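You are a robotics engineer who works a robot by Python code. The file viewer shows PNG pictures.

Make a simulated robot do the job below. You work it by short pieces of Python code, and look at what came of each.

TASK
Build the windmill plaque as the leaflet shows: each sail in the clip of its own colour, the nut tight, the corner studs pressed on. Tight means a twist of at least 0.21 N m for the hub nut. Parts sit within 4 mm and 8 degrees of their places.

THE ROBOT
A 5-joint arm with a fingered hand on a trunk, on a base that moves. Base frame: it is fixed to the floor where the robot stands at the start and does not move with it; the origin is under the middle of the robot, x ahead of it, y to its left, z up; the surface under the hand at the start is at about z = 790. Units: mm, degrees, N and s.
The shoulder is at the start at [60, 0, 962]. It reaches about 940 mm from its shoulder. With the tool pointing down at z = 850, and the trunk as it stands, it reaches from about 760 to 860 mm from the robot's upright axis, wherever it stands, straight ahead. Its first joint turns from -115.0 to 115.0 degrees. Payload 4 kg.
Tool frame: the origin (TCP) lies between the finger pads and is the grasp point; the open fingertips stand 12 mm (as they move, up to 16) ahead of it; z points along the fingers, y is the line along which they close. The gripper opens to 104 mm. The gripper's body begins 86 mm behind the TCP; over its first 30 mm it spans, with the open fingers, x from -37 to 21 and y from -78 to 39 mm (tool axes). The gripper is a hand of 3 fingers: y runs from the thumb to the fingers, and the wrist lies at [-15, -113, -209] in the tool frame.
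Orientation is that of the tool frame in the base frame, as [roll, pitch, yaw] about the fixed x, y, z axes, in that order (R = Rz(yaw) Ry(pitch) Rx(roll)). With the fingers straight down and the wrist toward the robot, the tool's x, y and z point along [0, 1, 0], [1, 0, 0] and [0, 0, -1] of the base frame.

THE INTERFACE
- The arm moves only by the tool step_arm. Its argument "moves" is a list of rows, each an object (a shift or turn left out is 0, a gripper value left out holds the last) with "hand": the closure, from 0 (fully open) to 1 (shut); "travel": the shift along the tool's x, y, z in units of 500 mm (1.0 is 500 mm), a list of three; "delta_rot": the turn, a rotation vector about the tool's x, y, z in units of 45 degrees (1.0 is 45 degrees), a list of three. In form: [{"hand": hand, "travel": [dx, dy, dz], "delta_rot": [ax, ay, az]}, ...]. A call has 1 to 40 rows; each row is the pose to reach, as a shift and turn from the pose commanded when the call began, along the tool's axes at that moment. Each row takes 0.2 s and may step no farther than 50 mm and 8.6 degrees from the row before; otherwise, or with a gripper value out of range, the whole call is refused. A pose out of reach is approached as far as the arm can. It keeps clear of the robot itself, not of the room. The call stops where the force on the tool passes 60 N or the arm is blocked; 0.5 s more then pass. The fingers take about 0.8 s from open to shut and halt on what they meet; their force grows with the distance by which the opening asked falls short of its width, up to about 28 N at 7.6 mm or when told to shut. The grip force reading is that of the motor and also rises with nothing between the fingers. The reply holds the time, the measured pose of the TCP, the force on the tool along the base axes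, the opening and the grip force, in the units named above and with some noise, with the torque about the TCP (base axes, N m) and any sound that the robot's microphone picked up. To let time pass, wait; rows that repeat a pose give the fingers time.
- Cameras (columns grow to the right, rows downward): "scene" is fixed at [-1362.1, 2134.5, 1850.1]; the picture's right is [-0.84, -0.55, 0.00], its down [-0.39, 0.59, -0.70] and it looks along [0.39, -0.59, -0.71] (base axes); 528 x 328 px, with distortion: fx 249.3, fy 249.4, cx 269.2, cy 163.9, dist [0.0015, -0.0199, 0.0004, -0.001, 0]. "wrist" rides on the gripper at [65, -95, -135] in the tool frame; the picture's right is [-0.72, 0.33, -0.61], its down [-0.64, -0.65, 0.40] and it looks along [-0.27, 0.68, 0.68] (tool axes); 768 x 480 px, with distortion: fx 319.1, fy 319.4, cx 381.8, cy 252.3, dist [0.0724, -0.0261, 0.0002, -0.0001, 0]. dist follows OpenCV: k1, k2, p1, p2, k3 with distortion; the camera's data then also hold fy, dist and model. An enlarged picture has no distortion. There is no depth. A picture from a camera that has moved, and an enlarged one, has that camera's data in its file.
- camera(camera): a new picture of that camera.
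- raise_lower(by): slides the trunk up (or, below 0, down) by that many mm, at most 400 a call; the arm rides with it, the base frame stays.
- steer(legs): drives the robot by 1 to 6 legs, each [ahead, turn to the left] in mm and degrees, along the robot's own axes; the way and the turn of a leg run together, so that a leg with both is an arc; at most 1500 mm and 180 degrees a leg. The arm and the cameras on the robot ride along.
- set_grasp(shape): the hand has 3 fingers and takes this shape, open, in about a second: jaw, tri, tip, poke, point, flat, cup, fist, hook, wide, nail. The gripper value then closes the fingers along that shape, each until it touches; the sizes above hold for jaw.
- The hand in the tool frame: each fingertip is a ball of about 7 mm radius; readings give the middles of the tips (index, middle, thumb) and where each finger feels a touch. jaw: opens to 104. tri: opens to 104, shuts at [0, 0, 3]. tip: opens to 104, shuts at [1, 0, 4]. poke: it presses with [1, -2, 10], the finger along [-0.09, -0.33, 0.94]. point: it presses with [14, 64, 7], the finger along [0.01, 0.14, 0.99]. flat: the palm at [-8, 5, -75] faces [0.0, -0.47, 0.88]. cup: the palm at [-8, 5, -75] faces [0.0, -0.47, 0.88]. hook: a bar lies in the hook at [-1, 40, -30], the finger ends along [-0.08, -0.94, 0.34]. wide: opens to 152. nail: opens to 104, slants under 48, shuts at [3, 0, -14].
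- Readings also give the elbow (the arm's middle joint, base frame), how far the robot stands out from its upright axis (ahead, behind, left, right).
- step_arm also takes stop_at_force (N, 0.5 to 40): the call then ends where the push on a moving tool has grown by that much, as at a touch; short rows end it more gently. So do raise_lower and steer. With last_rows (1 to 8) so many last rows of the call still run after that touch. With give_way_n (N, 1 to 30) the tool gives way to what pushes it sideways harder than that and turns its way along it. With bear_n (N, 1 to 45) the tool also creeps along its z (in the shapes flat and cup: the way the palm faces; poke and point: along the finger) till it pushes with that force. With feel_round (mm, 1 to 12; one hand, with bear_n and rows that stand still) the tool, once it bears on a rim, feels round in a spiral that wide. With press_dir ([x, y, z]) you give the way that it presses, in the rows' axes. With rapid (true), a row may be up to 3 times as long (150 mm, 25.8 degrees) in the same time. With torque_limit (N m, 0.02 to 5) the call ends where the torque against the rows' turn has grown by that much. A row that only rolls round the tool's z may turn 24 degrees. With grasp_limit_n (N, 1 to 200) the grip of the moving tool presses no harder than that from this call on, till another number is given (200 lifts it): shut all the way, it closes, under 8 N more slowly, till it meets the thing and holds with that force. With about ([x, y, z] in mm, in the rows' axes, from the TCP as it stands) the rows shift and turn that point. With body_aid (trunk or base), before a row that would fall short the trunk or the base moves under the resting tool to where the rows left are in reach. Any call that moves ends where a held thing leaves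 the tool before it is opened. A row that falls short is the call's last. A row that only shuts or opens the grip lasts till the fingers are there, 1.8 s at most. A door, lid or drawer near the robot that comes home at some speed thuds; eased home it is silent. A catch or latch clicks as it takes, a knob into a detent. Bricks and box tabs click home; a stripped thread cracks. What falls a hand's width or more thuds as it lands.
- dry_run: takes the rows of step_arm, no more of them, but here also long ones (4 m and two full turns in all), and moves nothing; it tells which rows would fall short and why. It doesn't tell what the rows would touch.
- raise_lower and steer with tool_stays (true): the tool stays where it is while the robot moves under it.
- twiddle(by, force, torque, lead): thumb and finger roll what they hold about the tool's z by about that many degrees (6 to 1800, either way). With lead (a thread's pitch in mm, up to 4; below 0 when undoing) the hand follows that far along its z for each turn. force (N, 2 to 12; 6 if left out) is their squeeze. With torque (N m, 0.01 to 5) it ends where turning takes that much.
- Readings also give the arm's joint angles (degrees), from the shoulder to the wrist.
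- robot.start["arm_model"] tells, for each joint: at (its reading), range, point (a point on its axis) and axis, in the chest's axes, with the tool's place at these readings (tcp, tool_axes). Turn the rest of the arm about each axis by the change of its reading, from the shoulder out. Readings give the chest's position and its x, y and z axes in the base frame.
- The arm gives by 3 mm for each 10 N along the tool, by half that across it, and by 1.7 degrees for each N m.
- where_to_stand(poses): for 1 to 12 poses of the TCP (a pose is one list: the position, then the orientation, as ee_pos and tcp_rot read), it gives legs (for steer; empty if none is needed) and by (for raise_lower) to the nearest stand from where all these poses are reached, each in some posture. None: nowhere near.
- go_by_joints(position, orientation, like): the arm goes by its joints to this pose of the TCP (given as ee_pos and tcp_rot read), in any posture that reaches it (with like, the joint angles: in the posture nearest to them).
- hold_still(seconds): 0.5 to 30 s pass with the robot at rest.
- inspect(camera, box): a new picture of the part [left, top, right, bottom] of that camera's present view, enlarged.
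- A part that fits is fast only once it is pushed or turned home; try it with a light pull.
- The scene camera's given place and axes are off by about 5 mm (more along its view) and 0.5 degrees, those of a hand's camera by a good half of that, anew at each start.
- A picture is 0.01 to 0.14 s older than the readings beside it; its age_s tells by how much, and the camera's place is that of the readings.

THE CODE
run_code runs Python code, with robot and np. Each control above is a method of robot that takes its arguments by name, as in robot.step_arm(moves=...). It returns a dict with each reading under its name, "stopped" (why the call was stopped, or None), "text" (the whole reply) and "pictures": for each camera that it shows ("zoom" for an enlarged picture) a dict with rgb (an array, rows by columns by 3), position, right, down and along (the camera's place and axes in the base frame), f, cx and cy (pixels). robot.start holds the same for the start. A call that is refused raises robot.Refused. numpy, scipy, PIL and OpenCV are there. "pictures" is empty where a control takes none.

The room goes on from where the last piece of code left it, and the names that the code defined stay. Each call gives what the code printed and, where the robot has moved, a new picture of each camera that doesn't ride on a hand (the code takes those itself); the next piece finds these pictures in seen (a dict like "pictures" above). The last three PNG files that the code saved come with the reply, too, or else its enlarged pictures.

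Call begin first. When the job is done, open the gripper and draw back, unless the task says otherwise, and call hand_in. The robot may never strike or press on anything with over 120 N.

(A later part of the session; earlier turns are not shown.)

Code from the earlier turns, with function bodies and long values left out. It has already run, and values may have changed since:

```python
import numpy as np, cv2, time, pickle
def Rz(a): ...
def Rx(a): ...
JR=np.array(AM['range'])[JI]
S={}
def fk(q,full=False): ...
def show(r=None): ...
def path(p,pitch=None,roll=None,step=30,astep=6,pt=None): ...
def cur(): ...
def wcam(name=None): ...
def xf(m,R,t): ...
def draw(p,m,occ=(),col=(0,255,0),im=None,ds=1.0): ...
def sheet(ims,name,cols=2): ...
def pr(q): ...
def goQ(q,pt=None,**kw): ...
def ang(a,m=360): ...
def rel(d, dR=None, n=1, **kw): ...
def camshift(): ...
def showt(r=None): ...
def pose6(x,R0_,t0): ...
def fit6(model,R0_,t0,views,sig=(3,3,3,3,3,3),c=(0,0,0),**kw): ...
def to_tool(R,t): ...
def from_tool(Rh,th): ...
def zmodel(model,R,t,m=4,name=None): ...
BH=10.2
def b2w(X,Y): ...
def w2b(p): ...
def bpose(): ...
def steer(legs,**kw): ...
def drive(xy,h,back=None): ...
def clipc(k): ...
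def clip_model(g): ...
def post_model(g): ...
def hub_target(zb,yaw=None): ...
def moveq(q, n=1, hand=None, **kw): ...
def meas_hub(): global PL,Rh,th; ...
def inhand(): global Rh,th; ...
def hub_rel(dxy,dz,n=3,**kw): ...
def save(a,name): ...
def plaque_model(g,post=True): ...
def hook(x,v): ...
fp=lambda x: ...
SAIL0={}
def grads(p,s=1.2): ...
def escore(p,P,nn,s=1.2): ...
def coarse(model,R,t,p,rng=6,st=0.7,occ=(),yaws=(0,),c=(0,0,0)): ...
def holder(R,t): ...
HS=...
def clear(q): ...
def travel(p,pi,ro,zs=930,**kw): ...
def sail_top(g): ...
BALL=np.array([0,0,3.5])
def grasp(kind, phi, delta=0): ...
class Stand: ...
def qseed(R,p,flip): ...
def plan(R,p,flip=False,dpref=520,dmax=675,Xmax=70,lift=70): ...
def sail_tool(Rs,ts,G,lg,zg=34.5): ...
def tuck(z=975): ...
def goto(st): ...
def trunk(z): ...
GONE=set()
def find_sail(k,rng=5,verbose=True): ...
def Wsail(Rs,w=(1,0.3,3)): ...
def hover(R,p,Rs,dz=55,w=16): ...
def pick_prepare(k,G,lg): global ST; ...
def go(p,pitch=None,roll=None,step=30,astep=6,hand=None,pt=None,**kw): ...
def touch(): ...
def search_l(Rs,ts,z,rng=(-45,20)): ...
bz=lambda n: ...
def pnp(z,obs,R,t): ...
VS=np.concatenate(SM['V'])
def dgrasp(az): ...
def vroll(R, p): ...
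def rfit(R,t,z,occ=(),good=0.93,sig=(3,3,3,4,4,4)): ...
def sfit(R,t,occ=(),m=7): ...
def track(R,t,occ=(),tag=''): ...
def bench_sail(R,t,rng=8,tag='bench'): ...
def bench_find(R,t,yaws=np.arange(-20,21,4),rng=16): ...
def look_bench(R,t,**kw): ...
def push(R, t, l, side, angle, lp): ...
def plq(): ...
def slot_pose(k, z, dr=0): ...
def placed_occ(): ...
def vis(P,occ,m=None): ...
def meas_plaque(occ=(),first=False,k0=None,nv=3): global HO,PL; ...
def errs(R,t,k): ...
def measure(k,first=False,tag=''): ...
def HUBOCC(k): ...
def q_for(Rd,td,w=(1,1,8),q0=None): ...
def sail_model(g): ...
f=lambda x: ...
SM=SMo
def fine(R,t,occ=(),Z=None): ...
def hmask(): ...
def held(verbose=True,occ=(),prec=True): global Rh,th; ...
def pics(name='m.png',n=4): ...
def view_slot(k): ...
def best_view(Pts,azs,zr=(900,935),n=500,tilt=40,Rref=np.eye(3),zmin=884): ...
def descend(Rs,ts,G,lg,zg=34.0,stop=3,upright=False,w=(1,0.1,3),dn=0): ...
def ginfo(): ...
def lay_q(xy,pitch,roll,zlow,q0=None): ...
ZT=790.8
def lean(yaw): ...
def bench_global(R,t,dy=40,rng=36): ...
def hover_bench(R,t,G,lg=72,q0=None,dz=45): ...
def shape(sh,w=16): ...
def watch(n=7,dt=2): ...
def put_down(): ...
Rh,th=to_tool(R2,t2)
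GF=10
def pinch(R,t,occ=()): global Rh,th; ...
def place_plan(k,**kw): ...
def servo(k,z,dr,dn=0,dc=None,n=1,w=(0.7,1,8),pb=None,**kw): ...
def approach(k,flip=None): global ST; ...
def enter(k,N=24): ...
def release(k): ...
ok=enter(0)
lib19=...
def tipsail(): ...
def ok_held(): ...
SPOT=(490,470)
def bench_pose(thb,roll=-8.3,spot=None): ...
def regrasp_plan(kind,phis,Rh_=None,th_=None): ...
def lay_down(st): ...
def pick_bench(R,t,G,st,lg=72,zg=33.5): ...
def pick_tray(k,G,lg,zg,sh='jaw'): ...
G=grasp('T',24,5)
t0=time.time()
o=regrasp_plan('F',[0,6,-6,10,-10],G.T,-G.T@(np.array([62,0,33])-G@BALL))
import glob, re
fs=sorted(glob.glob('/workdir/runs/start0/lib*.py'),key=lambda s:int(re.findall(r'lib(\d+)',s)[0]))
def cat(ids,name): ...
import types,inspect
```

View /workdir/runs/start0/catC.txt

```text
     1	#### lib18
     2	
     3	PB=-1.2
     4	def place_plan(k,**kw):
     5	    Rd,td=slot_pose(k,15); R=Rd@Ry(PB)@Rh.T; p=td-R@th
     6	    return [plan(R,p,fl,lift=60,**kw) for fl in (False,True)]
     7	def servo(k,z,dr,dn=0,dc=None,n=1,w=(0.7,1,8),pb=None,**kw):
     8	    Rd,td=slot_pose(k,z,dr); c=np.array([6,0,0.]); pc=Rd@[6,dn,0]+td
     9	    Rt=Rd@Rz(0 if dc is None else np.degrees((dc-dn)/99.))@Ry(PB if pb is None else pb)
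    10	    q,ok,err=ikR(pc,Rt@Rh.T,pt=Rh@c+th,W=Wsail(Rd,w)); assert ok,q
    11	    r=moveq(q,n,**kw); S['err']=Rd.T@err
    12	    if r['stopped']: print('   (force stop)')
    13	    return r
    14	def ok_held():
    15	    T=tipsail()
    16	    if S['heldq']<0.7 or T[:,2].max()>38.3: raise RuntimeError('grip doubtful %s %s'%(S['heldq'],T))
    17	def approach(k,flip=None):
    18	    global ST
    19	    for rep in range(3):
    20	        sts=place_plan(k); ST=[s for s in (sts if flip is None else [sts[flip]]) if s][0]; print(ST,round(ST.psi,1),ST.q)
    21	        tuck(); goto(ST); trunk(ST.z); held(); ok_held()
    22	        Rd,td=slot_pose(k,78,2.5); q,err=q_for(Rd@Ry(PB),td,q0=ST.q); P=fk(q)[0]; a,b=pr(q)
    23	        go([P[0],P[1],max(P[2],min(cur()[0][2],P[2]+50))],a,b,step=45,astep=8); go(P,a,b); held(); ok_held()
    24	        R,t,e=measure(k,True); Rd,td=slot_pose(k,20,0); q,err=q_for(Rd@Ry(PB),td,w=(0.7,1,8)); print('ik err',err); ginfo()
    25	        if abs(err[0])<3 and abs(err[1])<2: break
    26	    servo(k,42,3,n=3); R,t,e=measure(k); ok_held()
    27	    servo(k,28,2.2,n=3,stop_at_force=2); R,t,e=measure(k); ok_held()
    28	def enter(k,N=24):
    29	    e=S['e']; last=None; fh=0; fc=0; DITH=[0,0,0.45,-0.45,0,0.9,-0.9,0.3,-0.3,1.3,-1.3,0]
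    30	    for it in range(N):
    31	        h=(e['h0']+e['h1'])/2; c=(e['c0']+e['c1'])/2; dz=e['zc']-e['zt']; zh=e['zt']+max(dz,0)*0.15
    32	        if zh>22.6:
    33	            if last=='hub': fh+=1
    34	            d=DITH[fh%12]*0.7
    35	            if last!='hub' and abs(h-d)<0.9 and abs(c)<2.5 and e['zt']<29 and e['gin']>0.3:
    36	                servo(k,max(20.6,19.2-dz) if dz<1 else 20.3,1.3,dn=d+0.3*(h-d),dc=0,n=4,stop_at_force=2); last='hub'
    37	            else: servo(k,26.2 if abs(e['zt']-26.2)>1.1 else 27.4,1.8,dn=d,dc=0); last='air'
    38	        elif e['zc']>16.3:
    39	            if last=='clip': fc+=1
    40	            d=DITH[fc%12]; dr=[-0.1,-0.1,-0.5,-0.5,-0.9,-0.1][fc%6]
    41	            if last!='clip' and abs(c-d)<0.9 and e['gout']>0.3 and e['zc']<22:
    42	                servo(k,max(14.0-dz,8),dr,dn=0.3*h,dc=d+0.3*(c-d),n=4,stop_at_force=2); last='clip'
    43	            else:
    44	                zc=19.6 if abs(e['zc']-19.6)>1.1 else 20.8
    45	                servo(k,min(zc-dz,21.3),dr,dn=0.3*h,dc=d,n=2,stop_at_force=2.5); last='over'
    46	        else:
    47	            servo(k,6.5,0,dn=0.5*h,dc=0.5*c,n=6,stop_at_force=3,pb=-0.5); R,t,e=measure(k,tag='seat')
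    48	            return e['zt']<11 and e['zc']<13
    49	        R,t,e=measure(k,tag=last); ok_held()
    50	    return False
    51	def release(k):
    52	    hand(clos(13),2,grasp_limit_n=200); P,_=cur(); r=go(P+[0,0,16],step=5,stop_at_force=3)
    53	    if r['stopped']: print(r['stopped'])
    54	    go(P+[0,0,55]); still()
    55	    Rd,td=slot_pose(k,7); i=meas_plaque(xf(SM,Rd,td)['V'],k0=k); Rd,td=slot_pose(k,7); Rp,tp=plq()
    56	    occ=xf(join(PLM,HUBOCC(k)),Rp,tp)['V']+placed_occ()
    57	    R,t,j,z=sfit(Rd@Rx(-3),td,occ); R,t,j2,Z=fine(R,t,occ); e=errs(R,t,k)
    58	    print('placed',k,' '.join('%s %.2f'%kv for kv in e.items()),'HO',HO,j['in'],j2['in'],i['in'])
    59	    PLACED[k]=(Rp.T@R,Rp.T@(t-tp))
    60	    sheet([wcam(),draw(z,xf(SM,R,t),occ,ds=3)],'r.png')
    61	
    62	#### lib19
    63	
    64	def tipsail():
    65	    N=np.array([[8.5,7.5,3.4],[-8.8,7.5,3.2],[0,-6,1.8]]) if S['r']['shape']=='tri' else np.array([[5.8,7.5,3.4],[-10.8,7.5,3.2],[0,-6,1.8]])
    66	    return (N-th)@Rh
    67	def ok_held():
    68	    T=tipsail()
    69	    if S['heldq']<0.7 or T[:,2].max()>40: raise RuntimeError('grip doubtful %s %s'%(S['heldq'],T))
    70	SPOT=(490,470)
    71	def bench_pose(thb,roll=-8.3,spot=None):
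    72	    R=Rz(BH+thb)@Rx(roll); return R,np.r_[b2w(*(spot or SPOT)),ZT]-Rz(BH+thb)@[65,15,0]
    73	def regrasp_plan(kind,phis,Rh_=None,th_=None):
    74	    Rh_=Rh if Rh_ is None else Rh_; th_=th if th_ is None else th_; out=[]; b=bpose()[:2]
    75	    for thb in range(-180,180,6):
    76	        R,t=bench_pose(thb,-5); Rt=R@Rh_.T
    77	        for f1 in (False,True):
    78	            if abs(ang(qseed(Rt,None,f1)[0]-BH))>(36 if f1 else 58): continue
    79	            s1=plan(Rt,t-Rt@th_,f1,lift=60,Xmax=20,dpref=480)
    80	            if s1 is None: continue
    81	            R2,t2=bench_pose(thb)
    82	            for phi in phis:
    83	                Rg,p=sail_tool(R2,t2,grasp(kind,phi),72)
    84	                for f2 in (False,True):
    85	                    if abs(ang(qseed(Rg,None,f2)[0]-BH))>(36 if f2 else 55): continue
    86	                    s2=plan(Rg,p,f2,lift=60,Xmax=20,dpref=480)
    87	                    if s2 is None: continue
    88	                    out.append((np.linalg.norm(s1.xy-b)/100+abs(phi-phis[0])/3+3*f2+1.5*f1+(abs(s1.psi)+abs(s2.psi))/40+max(0,s1.d-600)/20+max(0,s2.d-600)/20,thb,phi,s1,s2,f1,f2))
    89	    out.sort(key=lambda o:o[0]); return out
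    90	def lay_down(st):
    91	    tuck(); goto(st); trunk(st.z); held(prec=False); ginfo()
    92	    qL,e=lay_q(b2w(*SPOT),0,-5,ZT+4,st.q); P=fk(qL)[0]; a,b=pr(qL); print('lay',qL,clear(qL))
    93	    go([P[0],P[1],max(P[2]+70,min(cur()[0][2],P[2]+120))],a,b,step=45,astep=8); go(P+[0,0,22],a,b); held(prec=False); ok_held()
    94	    qL,e=lay_q(b2w(*SPOT),0,-6,ZT+3.5); goQ(qL,step=8)
    95	    return put_down()
    96	def pick_bench(R,t,G,st,lg=72,zg=33.5):
    97	    tuck(); 
    98	    if S['r']['shape']!='tri': shape('tri')
    99	    goto(st); trunk(st.z)
   100	    print('hover err',hover_bench(R,t,G,lg,st.q)); R,t,im=bench_sail(R,t,6)
   101	    descend(R,t,G,lg,zg); R,t,im=track(R,t,tag='down'); im=pinch(R,t)
   102	    rel([0,0,6],n=2); held(prec=False); ginfo(); ok_held(); go(cur()[0]+[0,0,60]); R,t,z=held(); ok_held()
   103	    return draw(z,xf(SM,R,t),ds=2)
   104	def pick_tray(k,G,lg,zg,sh='jaw'):
   105	    if S['r']['shape']!=sh: tuck(); shape(sh)
   106	    Rs,ts,i,im=pick_prepare(k,G,lg); assert i['in']>0.75
   107	    descend(Rs,ts,G,lg,zg,upright=True,w=(1,0.3,3)); R,t,im=track(Rs,ts,tag='down')
   108	    im=pinch(R,t); ginfo(); ok_held()
   109	    P,_=cur(); r=go(P+[0,0,21],step=3,stop_at_force=7); print(r['stopped']); R,t,z=held(prec=False); ginfo(); GONE.add(k)
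   110	    return draw(z,xf(SM,R,t),ds=2)
   111	
   112	#### lib4
   113	
   114	from scipy.spatial import ConvexHull
   115	from scipy.ndimage import map_coordinates, gaussian_filter
   116	def hull(V):
   117	    e=ConvexHull(np.array(V,float)).equations
   118	    return np.unique(e.round(6),axis=0)
   119	def box(x0,x1,y0,y1,z0,z1): return np.array([[x,y,z] for x in (x0,x1) for y in (y0,y1) for z in (z0,z1)],float)
   120	def loop(P,closed=True):
   121	    P=[np.array(a,float) for a in P]; return [(P[i],P[(i+1)%len(P)]) for i in range(len(P) if closed else len(P)-1)]
   122	def circ(r,z,n=48,c=(0,0),a0=0): return [[c[0]+r*np.cos(a),c[1]+r*np.sin(a),z] for a in np.radians(a0)+np.arange(n)*2*np.pi/n]
   123	def xf(m,R,t):
   124	    return {'E':np.array(m['E'])@R.T+t,'V':[np.array(v)@R.T+t for v in m['V']],'N':NN(m)@R.T,'O':OO(m)@R.T}
   125	def join(*ms): return {'E':np.concatenate([np.array(m['E']).reshape(-1,2,3) for m in ms]),'V':sum([list(m['V']) for m in ms],[]),'N':np.concatenate([NN(m) for m in ms]),'O':np.concatenate([OO(m) for m in ms])}
   126	def OO(m): return np.array(m['O']) if 'O' in m else np.zeros((len(m['E']),3))
   127	def offs(m,p,I,P,uv,nn):
   128	    O=OO(m)[I]; return np.sign(((proj(p,P+0.1*O)-uv)*nn).sum(1))
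   129	def NN(m): return np.array(m['N']) if 'N' in m else np.zeros((len(m['E']),3))
   130	def blocked(P,o,H,eps=0.25):
   131	    D=o-P; L=np.linalg.norm(D,axis=1); D=D/L[:,None]; out=np.zeros(len(P),bool)
   132	    for h in H:
   133	        a=P@h[:,:3].T+h[:,3]+eps; b=D@h[:,:3].T
   134	        with np.errstate(divide='ignore',invalid='ignore'): t=-a/b
   135	        t0=np.where(b<0,t,-np.inf).max(1); t1=np.where(b>0,t,np.inf).min(1)
   136	        out|=(np.maximum(t0,0)<np.minimum(t1,L))
   137	    return out
   138	MASK={'m':None}
   139	def masked(p,P):
   140	    m=p.get('mask')
   141	    if m is None: return np.zeros(len(P),bool)
   142	    w=dict(p); w.update({'f':319.1,'fy':319.4,'cx':381.8,'cy':252.3,'dist':np.array([0.0724,-0.0261,0.0002,-0.0001,0])})
   143	    uv=proj(w,P).round().astype(int); return m[uv[:,1].clip(0,479),uv[:,0].clip(0,767)]==0
   144	def samples(m,p,H,ds=1.5,marg=0.6):
   145	    E=np.array(m['E']); L=np.linalg.norm(E[:,1]-E[:,0],axis=1); I=[];T=[]
   146	    for i,l in enumerate(L):
   147	        n=max(1,int(l/ds)); I+=[i]*n; T+=list(((np.arange(n)+.5)/n*(l-2*marg)+marg)/l) if l>2*marg else [0.5]*n
   148	    I=np.array(I);T=np.array(T); P=E[I,0]+(E[I,1]-E[I,0])*T[:,None]
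   149	    uv=proj(p,P); h,w=p['rgb'].shape[:2]
   150	    Q=(P-p['position'])@camR(p).T
   151	    ok=(uv[:,0]>4)&(uv[:,0]<w-5)&(uv[:,1]>4)&(uv[:,1]<h-5)&(Q[:,2]>20)&(np.hypot(Q[:,0],Q[:,1])<1.6*Q[:,2])
   152	    N=NN(m)[I]; D=p['position']-P; D/=np.linalg.norm(D,axis=1)[:,None]; ok&=((N*D).sum(1)>m.get('nthr',0.0))|(np.abs(N).sum(1)==0)
   153	    I,T,P,uv=I[ok],T[ok],P[ok],uv[ok]
   154	    if len(I)==0: return I,T,P,uv,uv,T
   155	    ok=~blocked(P,p['position'],H)&~masked(p,P); I,T,P,uv=I[ok],T[ok],P[ok],uv[ok]
   156	    if len(I)==0: return I,T,P,uv,uv,T
   157	    d=(E[I,1]-E[I,0])/L[I][:,None]; t=proj(p,P+0.1*d)-uv; tl=np.linalg.norm(t,axis=1)
   158	    sc=p['f']/((P-p['position'])@camR(p)[2]); ok=tl>0.025*sc
   159	    t=t/np.maximum(tl,1e-9)[:,None]
   160	    return I[ok],T[ok],P[ok],uv[ok],np.c_[-t[:,1],t[:,0]][ok],sc[ok]
   161	def pimg(p):
   162	    if 'g' not in p: p['g']=gaussian_filter(np.sqrt(p['rgb'].astype(np.float32))*16,(0.7,0.7,0))
   163	    return p['g']
   164	def search(p,uv,nn,wpx,thr=2.0):
   165	    g=pimg(p); W=int(np.ceil(wpx.max()))+2; s=np.arange(-W,W+.1,0.5); tt=np.c_[nn[:,1],-nn[:,0]]
   166	    prof=0
   167	    for k in (-2,0,2):
   168	        X=uv[:,None,:]+nn[:,None,:]*s[None,:,None]+k*tt[:,None,:]
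   169	        prof=prof+cv2.remap(g,X[...,0].astype(np.float32),X[...,1].astype(np.float32),cv2.INTER_LINEAR,borderMode=cv2.BORDER_REPLICATE)/3
   170	    G=np.linalg.norm(prof[:,2:]-prof[:,:-2],axis=2); s=s[1:-1]
   171	    pk=np.zeros_like(G,bool); pk[:,1:-1]=(G[:,1:-1]>=G[:,:-2])&(G[:,1:-1]>G[:,2:])
   172	    sco=np.where(pk&(np.abs(s)[None]<=wpx[:,None])&(G>thr),np.minimum(G,25)**0.9*np.exp(-1.0*(s[None]/wpx[:,None])**2),0)
   173	    j=sco.argmax(1).clip(1,len(s)-2); r=np.arange(len(j)); a,b,c=G[r,j-1],G[r,j],G[r,j+1]
   174	    den=a-2*b+c; off=np.where(den<-1e-6,0.5*(a-c)/np.minimum(den,-1e-6),0).clip(-1,1)
   175	    return s[j]+0.5*off,sco[r,j]>0,b
   176	def efit(fun,x0,views,sig,ws=(2,1.2,0.7,0.5),occ=(),ds=1.5,thr=2.0,camfree=None,verbose=False,hook=None):
   177	    # fun(x)-> model in the world; sig: prior sigmas; camfree: sigma of each view's own shift (mm)
   178	    x0=np.array(x0,float); n=len(x0); nv=len(views); sig=np.array(sig,float); gl=[v.get('grp',('u',k)) for k,v in enumerate(views)]; gu=list(dict.fromkeys(gl)); gi=[gu.index(a) for a in gl]; ng=len(gu)
   179	    if camfree: x0=np.r_[x0,np.zeros(6*ng)]; sig=np.r_[sig,([camfree]*3+[0.08]*3)*ng]
   180	    x=x0.copy(); HO=[hull(v) for v in occ]
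   181	    for p in views: pimg(p)
   182	    def vw(x,i):
   183	        v0=views[i] if hook is None else hook(x,views[i])
   184	        if not camfree: return v0
   185	        o=dict(v0); dd=x[n+6*gi[i]:n+6*gi[i]+6]; o['position']=o['position']+dd[:3]; o['right'],o['down'],o['along']=camR(o)@RV(dd[3:]).T; return o
   186	    for w in ws:
   187	        m=fun(x[:n]); H=[hull(v) for v in m['V']]+HO; D=[]; tot=0; E_=np.array(m['E']); SG=[]
   188	        for i in range(nv):
   189	            p=vw(x,i); I,T,P,uv,nn,sc=samples(m,p,H,ds); tot+=len(I)
   190	            if len(I)==0: continue
   191	            sg=offs(m,p,I,P,uv,nn); sc2=np.linalg.norm(proj(p,P+0.1*np.cross(P-p['position'],E_[I,1]-E_[I,0])/np.linalg.norm(np.cross(P-p['position'],E_[I,1]-E_[I,0]),axis=1)[:,None])-uv,axis=1)*10
   192	            uv=uv+nn*(sg*np.linalg.norm(OO(m)[I],axis=1)*sc2)[:,None]
   193	            d,ok,g=search(p,uv,nn,np.maximum(w*sc,1.5),thr)
   194	            if ok.sum(): D.append((i,I[ok],T[ok],(uv+nn*d[:,None])[ok],nn[ok],sc[ok],np.sqrt(np.minimum(g[ok],10)/10))); SG.append((sg*sc2/sc)[ok])
   195	        def raw(x):
   196	            mm=fun(x[:n]); E=np.array(mm['E']); rr=np.linalg.norm(OO(mm),axis=1)
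   197	            return np.concatenate([((proj(vw(x,i),E[I,0]+(E[I,1]-E[I,0])*T[:,None])-u)*nn).sum(1)/sc+s_*rr[I] for (i,I,T,u,nn,sc,g),s_ in zip(D,SG)])
   198	        gw=np.concatenate([d[6] for d in D]); c=max(w*0.25,0.1)
   199	        for it in range(2):
   200	            e=raw(x); J=np.array([(raw(x+np.eye(len(x))[k]*0.01)-e)/0.01 for k in range(len(x))]).T; dx=np.zeros(len(x))
   201	            for it2 in range(8):
   202	                r=e+J@dx; W=gw**2/(1+(r/(c if it+it2>0 else 3*c))**2)/0.4**2
   203	                A=J.T@(J*W[:,None])+np.diag(1/sig**2); dx=np.linalg.solve(A,-J.T@(W*e)-(x-x0)/sig**2)
   204	            x=x+dx
   205	        e=raw(x)
   206	        if verbose: print(w,x,len(e),tot,np.median(np.abs(e)))
   207	    info={'n':len(e),'tot':tot,'med':round(float(np.median(np.abs(e))),3),'in':round(float((np.abs(e)<0.25).sum()/max(tot,1)),2),'sd':np.sqrt(np.diag(np.linalg.inv(A)))[:n],'views':[vw(x,i) for i in range(nv)],'dc':x[n:].reshape(-1,6)}
   208	    return x[:n],info
   209	def draw(p,m,occ=(),col=(0,255,0),im=None,ds=1.0):
   210	    im=p['rgb'].copy() if im is None else im
   211	    I,T,P,uv,nn,sc=samples(m,p,[hull(v) for v in list(m['V'])+list(occ)],ds)
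   212	    if len(I): uv=uv+nn*(offs(m,p,I,P,uv,nn)*np.linalg.norm(OO(m)[I],axis=1)*sc)[:,None]
   213	    for u in uv: cv2.circle(im,(int(round(u[0])),int(round(u[1]))),1 if sc.mean()>4 else 0,col,-1)
   214	    return im
   215	def sheet(ims,name,cols=2):
   216	    ims=[i['rgb'] if isinstance(i,dict) else i for i in ims]
   217	    h=max(i.shape[0] for i in ims); w=max(i.shape[1] for i in ims); cols=min(cols,len(ims))
   218	    out=np.zeros((h*((len(ims)+cols-1)//cols),w*cols,3),np.uint8)
   219	    for k,i in enumerate(ims): out[k//cols*h:k//cols*h+i.shape[0],k%cols*w:k%cols*w+i.shape[1]]=i
   220	    save(out,name)
   221	def sail_model(g):
   222	    t,lt,ht,H,L,lb,ho,hb,sl,lB,nB,lA,nA,lM,nM,lW=g; t=t/2
   223	    prof=[(0,0),(0,ht),(lt,ht),(lt,H),(L,H),(L,ho),(lb,ho),(lb,0)]
   224	    E=loop([(a,t,b) for a,b in prof])+loop([(a,-t,b) for a,b in prof])+[(np.array([a,t,b]),np.array([a,-t,b])) for a,b in prof]
   225	    bl=[(a,b,hb-np.tan(np.radians(sl))*b) for a,b in [(lt,t),(lB,nB),(lA,nA),(lM,nM),(lW,t)]]
   226	    E+=loop(bl,False)
   227	    return {'E':np.array(E,float),'V':[box(0,lb,-t,t,0,ht),box(lt,L,-t,t,ho,H),np.r_[np.array(bl),np.array(bl)-[0,0,1.2]]]}
   228	
```

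```python
print({k:v.round(1).tolist() for k,v in SAIL0.items()})
print(JR)
sheet([wcam()],'w.png')
```

```text
{'N0': [453.8, 366.1, 796.2, 11.4], 'F0': [593.0, 394.0, 796.2, 11.4], 'N1': [467.9, 296.0, 796.2, 11.4], 'F1': [607.1, 323.9, 796.2, 11.4], 'N2': [481.9, 225.9, 796.2, 11.4], 'F2': [621.2, 253.8, 796.2, 11.4], 'N3': [496.0, 155.8, 796.2, 11.4], 'F3': [635.2, 183.7, 796.2, 11.4], 'N4': [510.1, 85.7, 796.2, 11.4], 'F4': [649.3, 113.6, 796.2, 11.4], 'N5': [524.2, 15.6, 796.2, 11.4], 'F5': [663.4, 43.5, 796.2, 11.4]}
[[-112.  112.]
 [ -18.  155.]
 [   2.  147.]
 [-115.  115.]
 [-172.  172.]]
at 887 s; pictures: v0065_w.png
```

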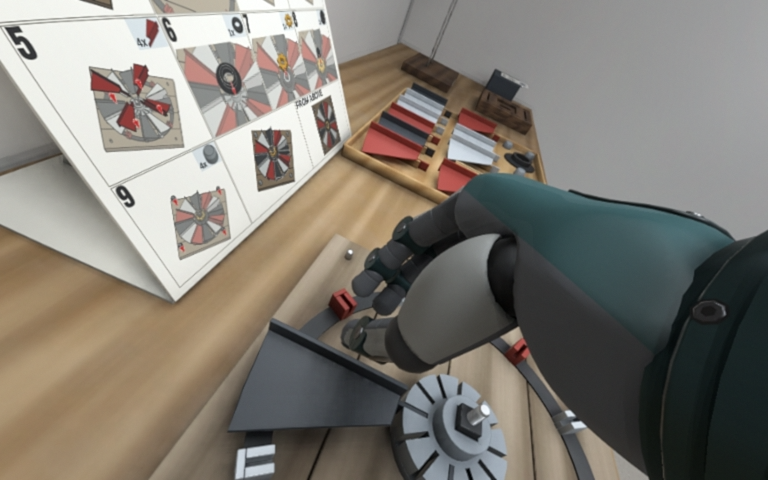

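```python
alltxt=''.join(open(f).read() for f in fs)
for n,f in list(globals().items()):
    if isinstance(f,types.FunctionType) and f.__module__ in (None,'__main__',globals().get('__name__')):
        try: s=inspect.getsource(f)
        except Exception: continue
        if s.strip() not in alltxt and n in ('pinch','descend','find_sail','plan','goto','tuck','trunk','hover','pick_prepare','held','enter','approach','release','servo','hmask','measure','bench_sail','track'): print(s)
print(GF)
for k in ('F1','F5'):
    v=SAIL0[k]
    for phi,de in [(25,15),(27,15),(29,15),(31,14),(33,12),(35,10),(35,6),(38,7),(30,20),(27,20),(25,25)]:
        for lg in (50,60,70):
            R,p=sail_tool(Rz(v[3]),v[:3],grasp('T',phi,de),lg,32); st=plan(R,p,Xmax=85)
            if st: print(k,phi,de,lg,st,round(st.psi),st.d,st.q.round())
```

```text
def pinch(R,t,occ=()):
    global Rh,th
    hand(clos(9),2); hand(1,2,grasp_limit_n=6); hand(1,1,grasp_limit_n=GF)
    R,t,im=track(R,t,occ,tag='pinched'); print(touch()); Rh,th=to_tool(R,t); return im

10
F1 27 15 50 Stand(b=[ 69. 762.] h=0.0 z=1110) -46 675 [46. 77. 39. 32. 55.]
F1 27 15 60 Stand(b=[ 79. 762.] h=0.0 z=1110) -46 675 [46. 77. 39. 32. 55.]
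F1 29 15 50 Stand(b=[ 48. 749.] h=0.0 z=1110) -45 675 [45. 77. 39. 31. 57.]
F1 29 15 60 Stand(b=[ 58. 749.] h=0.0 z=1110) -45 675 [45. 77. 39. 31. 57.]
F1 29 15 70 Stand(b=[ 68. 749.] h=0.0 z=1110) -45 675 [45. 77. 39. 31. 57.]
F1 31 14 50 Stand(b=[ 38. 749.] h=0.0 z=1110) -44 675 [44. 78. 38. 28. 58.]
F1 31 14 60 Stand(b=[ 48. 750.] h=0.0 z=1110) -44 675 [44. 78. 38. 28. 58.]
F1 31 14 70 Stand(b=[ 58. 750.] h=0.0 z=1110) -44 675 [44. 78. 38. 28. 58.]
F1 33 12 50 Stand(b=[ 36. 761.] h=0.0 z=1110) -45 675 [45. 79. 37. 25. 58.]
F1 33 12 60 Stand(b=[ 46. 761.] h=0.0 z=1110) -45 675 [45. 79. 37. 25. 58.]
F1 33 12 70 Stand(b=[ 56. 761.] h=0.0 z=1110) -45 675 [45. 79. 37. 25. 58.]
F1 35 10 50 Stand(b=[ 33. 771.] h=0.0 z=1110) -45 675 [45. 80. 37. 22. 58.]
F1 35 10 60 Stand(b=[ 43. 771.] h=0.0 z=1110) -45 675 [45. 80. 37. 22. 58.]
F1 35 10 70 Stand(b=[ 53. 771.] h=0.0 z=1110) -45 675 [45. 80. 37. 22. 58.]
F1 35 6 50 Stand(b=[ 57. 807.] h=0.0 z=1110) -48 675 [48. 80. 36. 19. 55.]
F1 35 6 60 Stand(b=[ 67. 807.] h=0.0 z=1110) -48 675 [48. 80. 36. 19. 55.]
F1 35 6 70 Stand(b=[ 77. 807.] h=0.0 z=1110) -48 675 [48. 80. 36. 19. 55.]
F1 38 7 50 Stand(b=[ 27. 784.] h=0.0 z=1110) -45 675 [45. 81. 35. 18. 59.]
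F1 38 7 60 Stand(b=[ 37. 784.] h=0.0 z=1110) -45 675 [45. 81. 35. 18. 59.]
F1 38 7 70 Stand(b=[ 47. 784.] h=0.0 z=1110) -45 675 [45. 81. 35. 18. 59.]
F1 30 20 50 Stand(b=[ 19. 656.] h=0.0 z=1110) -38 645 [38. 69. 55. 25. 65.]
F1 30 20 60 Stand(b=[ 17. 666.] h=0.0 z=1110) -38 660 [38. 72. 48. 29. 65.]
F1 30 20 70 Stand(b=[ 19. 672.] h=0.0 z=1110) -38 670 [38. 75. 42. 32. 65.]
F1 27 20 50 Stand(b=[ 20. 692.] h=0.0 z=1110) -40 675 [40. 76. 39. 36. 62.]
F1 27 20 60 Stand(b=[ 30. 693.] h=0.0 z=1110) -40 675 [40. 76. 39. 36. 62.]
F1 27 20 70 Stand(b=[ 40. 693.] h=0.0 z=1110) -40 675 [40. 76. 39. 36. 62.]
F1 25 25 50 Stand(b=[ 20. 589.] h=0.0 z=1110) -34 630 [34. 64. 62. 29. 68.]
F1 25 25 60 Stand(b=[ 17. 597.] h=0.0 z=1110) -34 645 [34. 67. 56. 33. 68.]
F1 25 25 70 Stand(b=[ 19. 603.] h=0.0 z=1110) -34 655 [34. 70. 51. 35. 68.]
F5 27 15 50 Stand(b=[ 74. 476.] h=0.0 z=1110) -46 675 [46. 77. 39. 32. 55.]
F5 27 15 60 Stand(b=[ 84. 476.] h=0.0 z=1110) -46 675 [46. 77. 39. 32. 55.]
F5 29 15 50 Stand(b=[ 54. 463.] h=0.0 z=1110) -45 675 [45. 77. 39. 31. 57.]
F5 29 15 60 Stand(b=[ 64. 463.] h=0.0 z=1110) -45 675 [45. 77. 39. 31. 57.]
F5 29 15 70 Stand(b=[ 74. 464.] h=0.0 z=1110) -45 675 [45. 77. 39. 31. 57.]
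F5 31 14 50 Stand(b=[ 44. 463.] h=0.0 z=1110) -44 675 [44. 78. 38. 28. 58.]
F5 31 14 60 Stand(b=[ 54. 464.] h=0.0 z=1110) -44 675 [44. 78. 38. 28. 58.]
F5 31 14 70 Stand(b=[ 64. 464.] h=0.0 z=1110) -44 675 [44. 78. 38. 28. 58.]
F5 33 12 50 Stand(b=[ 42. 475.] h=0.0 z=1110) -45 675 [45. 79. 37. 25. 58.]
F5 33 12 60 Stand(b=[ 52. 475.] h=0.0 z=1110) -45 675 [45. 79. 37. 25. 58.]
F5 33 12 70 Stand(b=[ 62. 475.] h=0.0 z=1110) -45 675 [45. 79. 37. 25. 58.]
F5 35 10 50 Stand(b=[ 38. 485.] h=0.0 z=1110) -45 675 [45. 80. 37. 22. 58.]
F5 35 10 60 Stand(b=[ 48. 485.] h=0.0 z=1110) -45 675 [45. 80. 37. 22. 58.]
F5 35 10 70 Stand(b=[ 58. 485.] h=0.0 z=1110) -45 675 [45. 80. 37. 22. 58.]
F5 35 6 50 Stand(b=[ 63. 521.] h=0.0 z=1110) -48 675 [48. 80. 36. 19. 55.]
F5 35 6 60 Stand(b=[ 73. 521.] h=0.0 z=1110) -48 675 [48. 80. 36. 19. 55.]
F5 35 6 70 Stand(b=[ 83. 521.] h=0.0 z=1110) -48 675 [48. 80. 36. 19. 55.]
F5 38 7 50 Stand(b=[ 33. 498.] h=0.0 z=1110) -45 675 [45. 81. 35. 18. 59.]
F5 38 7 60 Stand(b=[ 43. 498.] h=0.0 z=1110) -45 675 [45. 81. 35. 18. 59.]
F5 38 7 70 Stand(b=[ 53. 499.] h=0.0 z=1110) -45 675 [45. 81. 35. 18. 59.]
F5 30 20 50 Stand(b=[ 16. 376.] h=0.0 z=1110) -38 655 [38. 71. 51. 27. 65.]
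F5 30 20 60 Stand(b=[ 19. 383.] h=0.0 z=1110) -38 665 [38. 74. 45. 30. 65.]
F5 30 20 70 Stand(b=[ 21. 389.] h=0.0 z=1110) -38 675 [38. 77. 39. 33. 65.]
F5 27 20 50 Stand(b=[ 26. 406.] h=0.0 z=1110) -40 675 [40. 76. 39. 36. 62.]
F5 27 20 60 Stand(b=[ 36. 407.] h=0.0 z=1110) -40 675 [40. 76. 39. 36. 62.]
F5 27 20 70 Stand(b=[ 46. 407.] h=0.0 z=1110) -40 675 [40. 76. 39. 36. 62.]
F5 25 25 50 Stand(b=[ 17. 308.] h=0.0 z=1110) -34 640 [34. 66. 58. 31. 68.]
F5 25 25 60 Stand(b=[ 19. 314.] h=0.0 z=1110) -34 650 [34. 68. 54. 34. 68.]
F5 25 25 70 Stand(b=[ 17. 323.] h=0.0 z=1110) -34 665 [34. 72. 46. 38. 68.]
at 887 s; pictures: none, as the robot has not moved
```

```python
tuck(); shape('jaw')
G=grasp('T',29,15); LG=60
Rs,ts,i,im=pick_prepare('F1',G,LG)
show(); print(clear(S['q']))
sheet([wcam(),im],'p.png')
```

```text
Stand(b=[ 58. 749.] h=0.0 z=1110) -44.819436752907336 [44.82 76.71 38.78 30.65 57.2 ]
base [-248.4  1398.4   -81.09] bench frame [   3.16 1420.29]
base [-123.4   735.4    10.95] bench frame [  8.78 745.63]
  in [ 60.98 747.21]
err [-0.01  0.06 -0.  ]
F1 [609.12 324.76 796.11] [-2.11 -0.08 11.29] 0.97 0.024 216
t 918.0 pos [664.7, 334.2, 887.0] rot [-163.0, -28.0, 3.2] F [-0.5, -0.3, -0.3] T [0.0, -0.02, -0.02] w 15.0 gf 0.1 q [45.7, 69.7, 43.8, 32.5, 57.2] base [-72.6, 746.2, 10.9] chestz 1112.2 STOP: None
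    mean force: [-0.18, -0.14, -0.04]
(np.float64(865.2227672317299), np.float64(126.55776703889086))
at 918 s; pictures: scene, v0066_p.png
```

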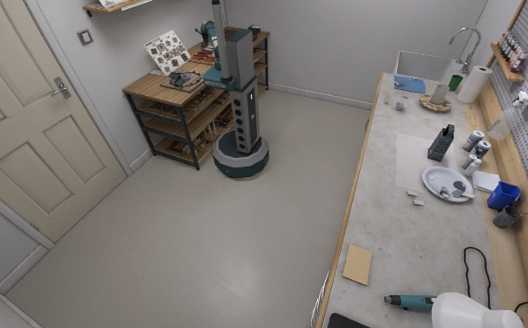

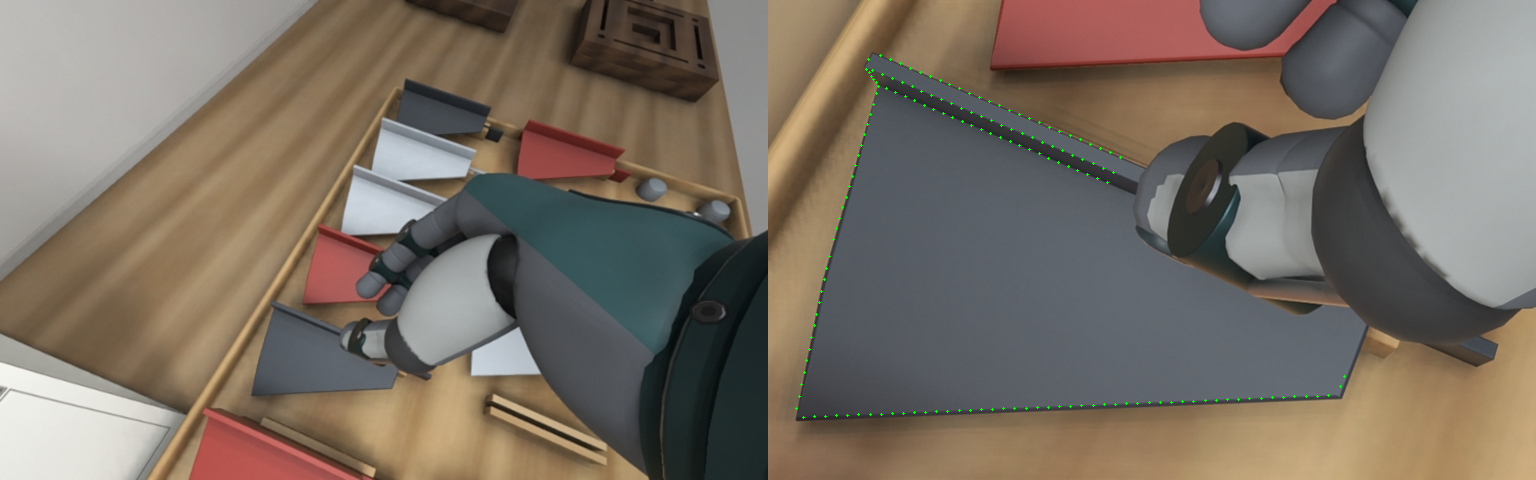

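```python
descend(Rs,ts,G,LG,31.5,upright=True,w=(1,0.3,3)); R,t,im=track(Rs,ts,tag='down'); show()
sheet([wcam(),im],'p.png')
```

```text
down: tips [[65.0, -14.2, 28.9], [50.8, -12.7, 21.4], [59.6, 15.4, 36.7]] [ 0.02 -0.2   0.  ] False [-0.3, -0.1, 0.2] []
down moved [-0.26  0.74 -0.35] rpy [-2.1  -0.02 11.35] in 0.96 tips [[65.2, -14.9, 29.2], [51.0, -13.4, 21.7], [59.8, 14.7, 37.1]] w 15.0 0.1
t 920.4 pos [667.0, 336.0, 829.5] rot [-162.9, -28.1, 3.1] F [-0.3, -0.1, 0.2] T [-0.02, -0.02, 0.0] w 15.0 gf 0.1 q [45.4, 76.5, 40.2, 29.4, 57.4] base [-72.6, 746.2, 10.9] chestz 1112.2 STOP: None
    joints allow a turn about the tool's z of: [0.0, 0.0]
at 920 s; pictures: scene, v0067_p.png
```

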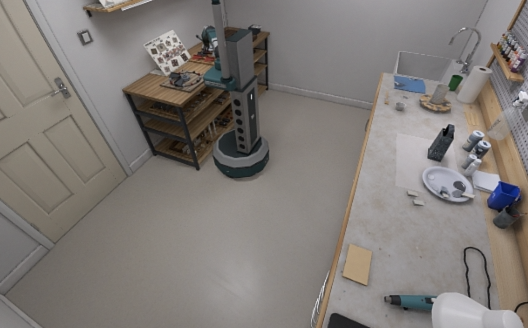

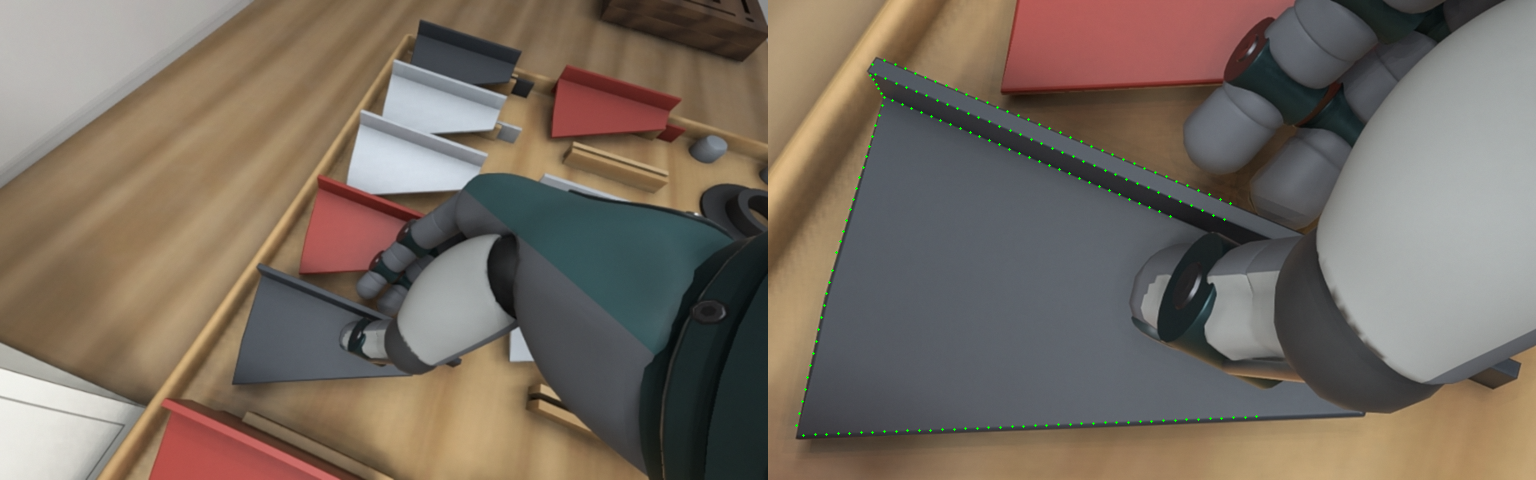

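```python
im=pinch(R,t); ginfo(); ok_held()
P,_=cur(); r=go(P+[0,0,21],step=3,stop_at_force=7); print(r['stopped']); R,t,z=held(prec=False); ginfo(); GONE.add('F1'); showt()
sheet([im,draw(z,xf(SM,R,t),ds=2)],'p.png')
```

```text
pinched moved [0.17 0.81 0.93] rpy [ 2.54 -1.14 11.56] in 0.97 tips [[66.1, -6.8, 31.7], [51.6, -10.9, 21.4], [61.2, 7.1, 33.2]] w 8.9 10.0
['touch: [[6.4, 2.2, 4.6], [-15.6, 11.7, 11.5], [-2.2, -5.0, 5.7]]']
   tips(nom) in sail [[65.8, -7.3, 31.0], [51.1, -5.6, 23.6], [60.1, 6.2, 32.6]] theta-psi 49.7 ['touch: [[6.4, 2.2, 4.6], [-15.6, 11.7, 11.5], [-2.2, -5.0, 5.7]]']
None
held: shift [ 1.3  -0.31 -1.66] turn [1.55 1.5  1.29] rpy [ 4.07  0.3  12.94] in 0.98 w 5.4 6.6 F [0.8, -0.1, -0.2]
   tips(nom) in sail [[64.1, -6.7, 32.8], [49.6, -4.8, 25.0], [58.6, 7.0, 33.9]] theta-psi 50.8 ['touch: [[5.4, 2.0, 3.8], [-11.2, 4.7, 4.6], [1.0, -1.9, 2.5]]']
t 925.0 pos [665.7, 336.6, 851.7] rot [-162.9, -28.1, 3.1] F [0.8, -0.1, -0.2] T [-0.01, 0.02, -0.02] w 5.4 gf 6.6 q [45.4, 73.6, 42.2, 30.2, 57.4] base [-72.6, 746.2, 10.9] chestz 1110.0 STOP: None
    touch: [[5.4, 2.0, 3.8], [-11.2, 4.7, 4.6], [1.0, -1.9, 2.5]] | joints allow a turn about the tool's z of: [0.0, 0.0]
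    tips [[6.3, 6.8, 3.0], [-10.6, 9.9, 5.0], [1.2, -7.1, 2.0]]
at 925 s; pictures: scene, v0068_p.png
```

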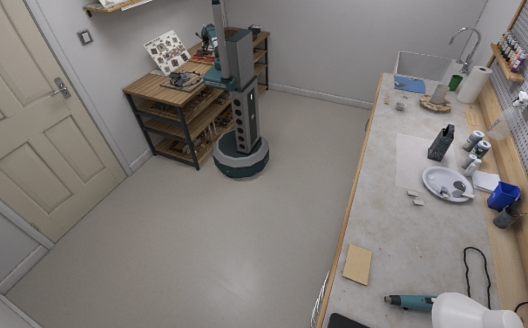

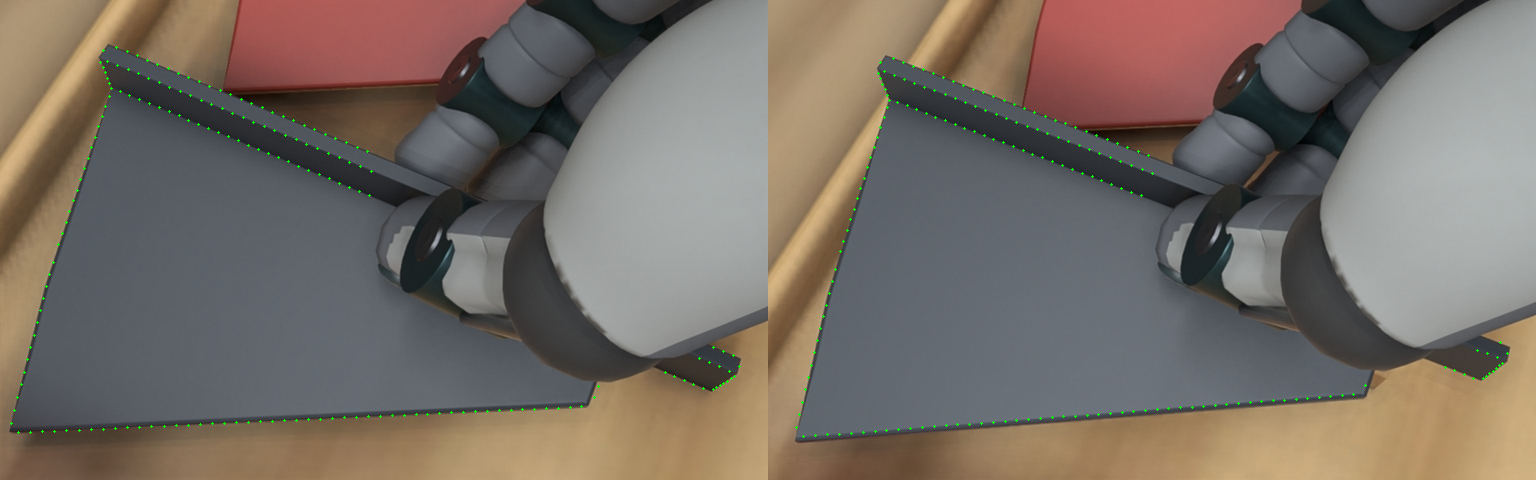

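```python
watch(3,2); ginfo()
for k in (9,6): print(k,[(s,round(s.psi),s.d,s.q.round()) if s else None for s in place_plan(k)])
for o in regrasp_plan('F',[0,6,-6,10,-10])[:8]: print(round(o[0],1),o[1:3],o[3],round(o[3].psi),o[3].q.round(),o[4],round(o[4].psi),o[4].q.round(),o[5:])
```

```text
[ 0.01 -0.35  0.37] 0.98 5.3 6.7 [[6.3, 6.8, 3.0], [-10.6, 9.9, 5.0], [1.2, -7.1, 2.0]]
   [ 0.67 -0.72  1.49] 0.99 4.5 6.9 [[4.8, 6.8, 2.7], [-11.5, 10.7, 3.5], [1.2, -7.1, 2.0]]
   [ 0.69 -0.76  1.5 ] 0.98 4.5 7.1 [[4.8, 6.8, 2.7], [-11.5, 10.7, 3.5], [1.2, -7.1, 2.0]]
   tips(nom) in sail [[64.0, -6.8, 33.4], [49.4, -4.7, 25.7], [58.9, 7.0, 34.4]] theta-psi 53.6 ['touch: [[4.9, 2.0, 3.6], [-12.4, 5.0, 5.1], [2.1, -1.6, 2.9]]']
9 [None, (Stand(b=[ 53. 346.] h=0.0 z=1110), 38, np.int64(675), array([ -38.,   74.,   40.,  104., -127.]))]
6 [None, None]
4.2 (-144, 0) Stand(b=[ 19. 680.] h=0.0 z=1110) -21 [  21.   63.   71.   87. -133.] Stand(b=[  17. 1000.] h=0.0 z=1110) -54 [54. 55. 79. 17. -0.] (True, False)
4.3 (-138, 0) Stand(b=[ 18. 631.] h=0.0 z=1110) -15 [  15.   60.   77.   84. -133.] Stand(b=[ 18. 895.] h=0.0 z=1110) -48 [ 48.  45. 100.   6.  -0.] (True, False)
4.5 (-132, 0) Stand(b=[ 19. 585.] h=0.0 z=1110) -9 [   9.   58.   82.   82. -133.] Stand(b=[-10. 836.] h=0.0 z=1110) -42 [ 42.  43. 105.   3.  -0.] (True, False)
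4.6 (-126, 0) Stand(b=[ 19. 541.] h=0.0 z=1110) -3 [   3.   57.   85.   80. -133.] Stand(b=[-45. 788.] h=0.0 z=1110) -36 [ 36.  43. 105.   3.  -0.] (True, False)
4.9 (-120, 0) Stand(b=[ 19. 497.] h=0.0 z=1110) 3 [  -3.   56.   86.   79. -133.] Stand(b=[-76. 737.] h=0.0 z=1110) -30 [ 30.  43. 105.   3.  -0.] (True, False)
5.3 (-114, 0) Stand(b=[ 18. 454.] h=0.0 z=1110) 9 [  -9.   56.   86.   79. -133.] Stand(b=[-101.  682.] h=0.0 z=1110) -24 [ 24.  43. 105.   3.  -0.] (True, False)
5.7 (-108, 0) Stand(b=[ 17. 410.] h=0.0 z=1110) 15 [ -15.   57.   85.   80. -133.] Stand(b=[-120.  626.] h=0.0 z=1110) -18 [ 18.  43. 105.   3.  -0.] (True, False)
5.9 (-144, -6) Stand(b=[ 19. 680.] h=0.0 z=1110) -21 [  21.   63.   71.   87. -133.] Stand(b=[ -4. 853.] h=0.0 z=1110) -44 [ 44.  44. 105.   3.  12.] (True, False)
at 931 s; pictures: scene, 1379_zoom.png, 1381_zoom.png, 1383_zoom.png
```

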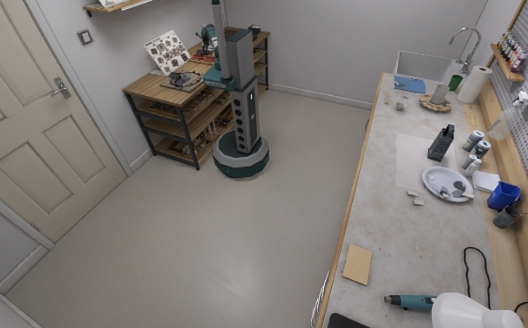

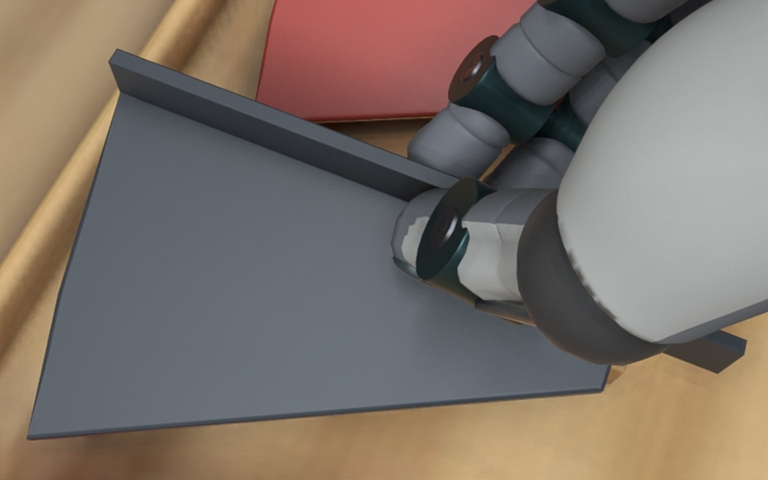

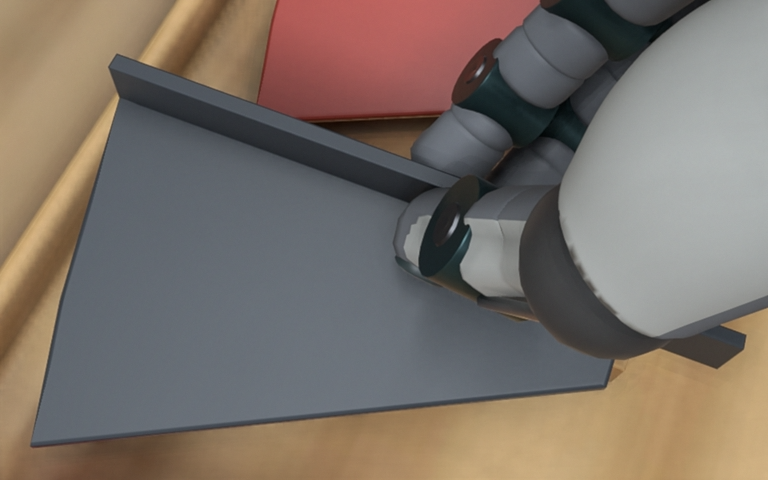

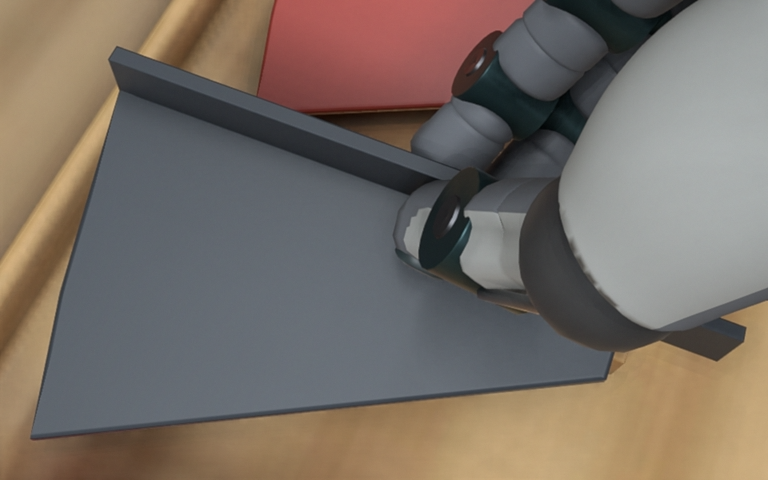

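```python
O=[o for o in regrasp_plan('F',[0]) if o[1]==-126 and o[5]][0]; st=O[3]; print(O)
tuck(); held(prec=False); goto(st); trunk(st.z); held(prec=False); ginfo(); ok_held()
qL,e=lay_q(b2w(*SPOT),0,-5,ZT+4,st.q); P=fk(qL)[0]; a,b=pr(qL); print('lay',qL,e,clear(qL))
tg=[P[0],P[1],max(P[2]+70,min(cur()[0][2],P[2]+120))]
ps=path(tg,a,b,45,8); print(len(ps))
for p_,R_ in ps[::4]:
    C=HS[:,:3]@R_.T+p_; V=VS@(R_@Rh).T+R_@th+p_
    print(w2b(p_),p_[2].round(),'tilt',np.degrees(np.arccos((R_@Rh)[2,2])).round(),'hand low',(C[:,2]-HS[:,3]).min().round(),'sail low',V[:,2].min().round())
```

```text
(np.float64(4.5979577118336445), -126, 0, Stand(b=[ 19. 541.] h=0.0 z=1110), Stand(b=[-45. 788.] h=0.0 z=1110), True, False)
held: shift [ 0.57  0.34 -0.27] turn [1.27 0.05 1.85] rpy [ 6.24 -1.01 16.14] in 0.99 w 2.0 7.4 F [0.1, 0.4, 0.6]
base [-72.4  534.5   11.34] bench frame [ 23.4  538.87]
held: shift [ 0.44 -0.44 -0.02] turn [-0.24  0.02  0.6 ] rpy [ 5.96 -1.   17.12] in 0.99 w 2.0 7.0 F [1.0, -0.6, -0.6]
   tips(nom) in sail [[62.7, -6.4, 33.8], [48.2, -3.8, 26.0], [58.1, 7.6, 34.5]] theta-psi 56.8 ['touch: [[5.6, 2.1, 4.1], [-11.2, 5.0, 4.2], [0.6, -2.0, 3.1]]']
lay [   4.18   56.6    84.82   81.06 -133.38] [-0. -0. -0.  0.  0.] (np.float64(809.7325234174607), np.float64(189.8091236032939))
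39
[441.01 256.05] 977.0 tilt 6.0 hand low 953.0 sail low 939.0
[445.74 279.89] 974.0 tilt 16.0 hand low 950.0 sail low 926.0
[450.47 303.74] 971.0 tilt 27.0 hand low 945.0 sail low 918.0
[455.2  327.59] 968.0 tilt 34.0 hand low 940.0 sail low 916.0
[459.92 351.44] 965.0 tilt 38.0 hand low 935.0 sail low 917.0
[464.65 375.29] 963.0 tilt 38.0 hand low 931.0 sail low 921.0
[469.38 399.14] 960.0 tilt 34.0 hand low 928.0 sail low 924.0
[474.11 422.99] 957.0 tilt 27.0 hand low 927.0 sail low 922.0
[478.83 446.84] 954.0 tilt 16.0 hand low 927.0 sail low 914.0
[483.56 470.68] 951.0 tilt 4.0 hand low 929.0 sail low 913.0
at 946 s; pictures: scene, 1387_zoom.png, 1392_zoom.png
```

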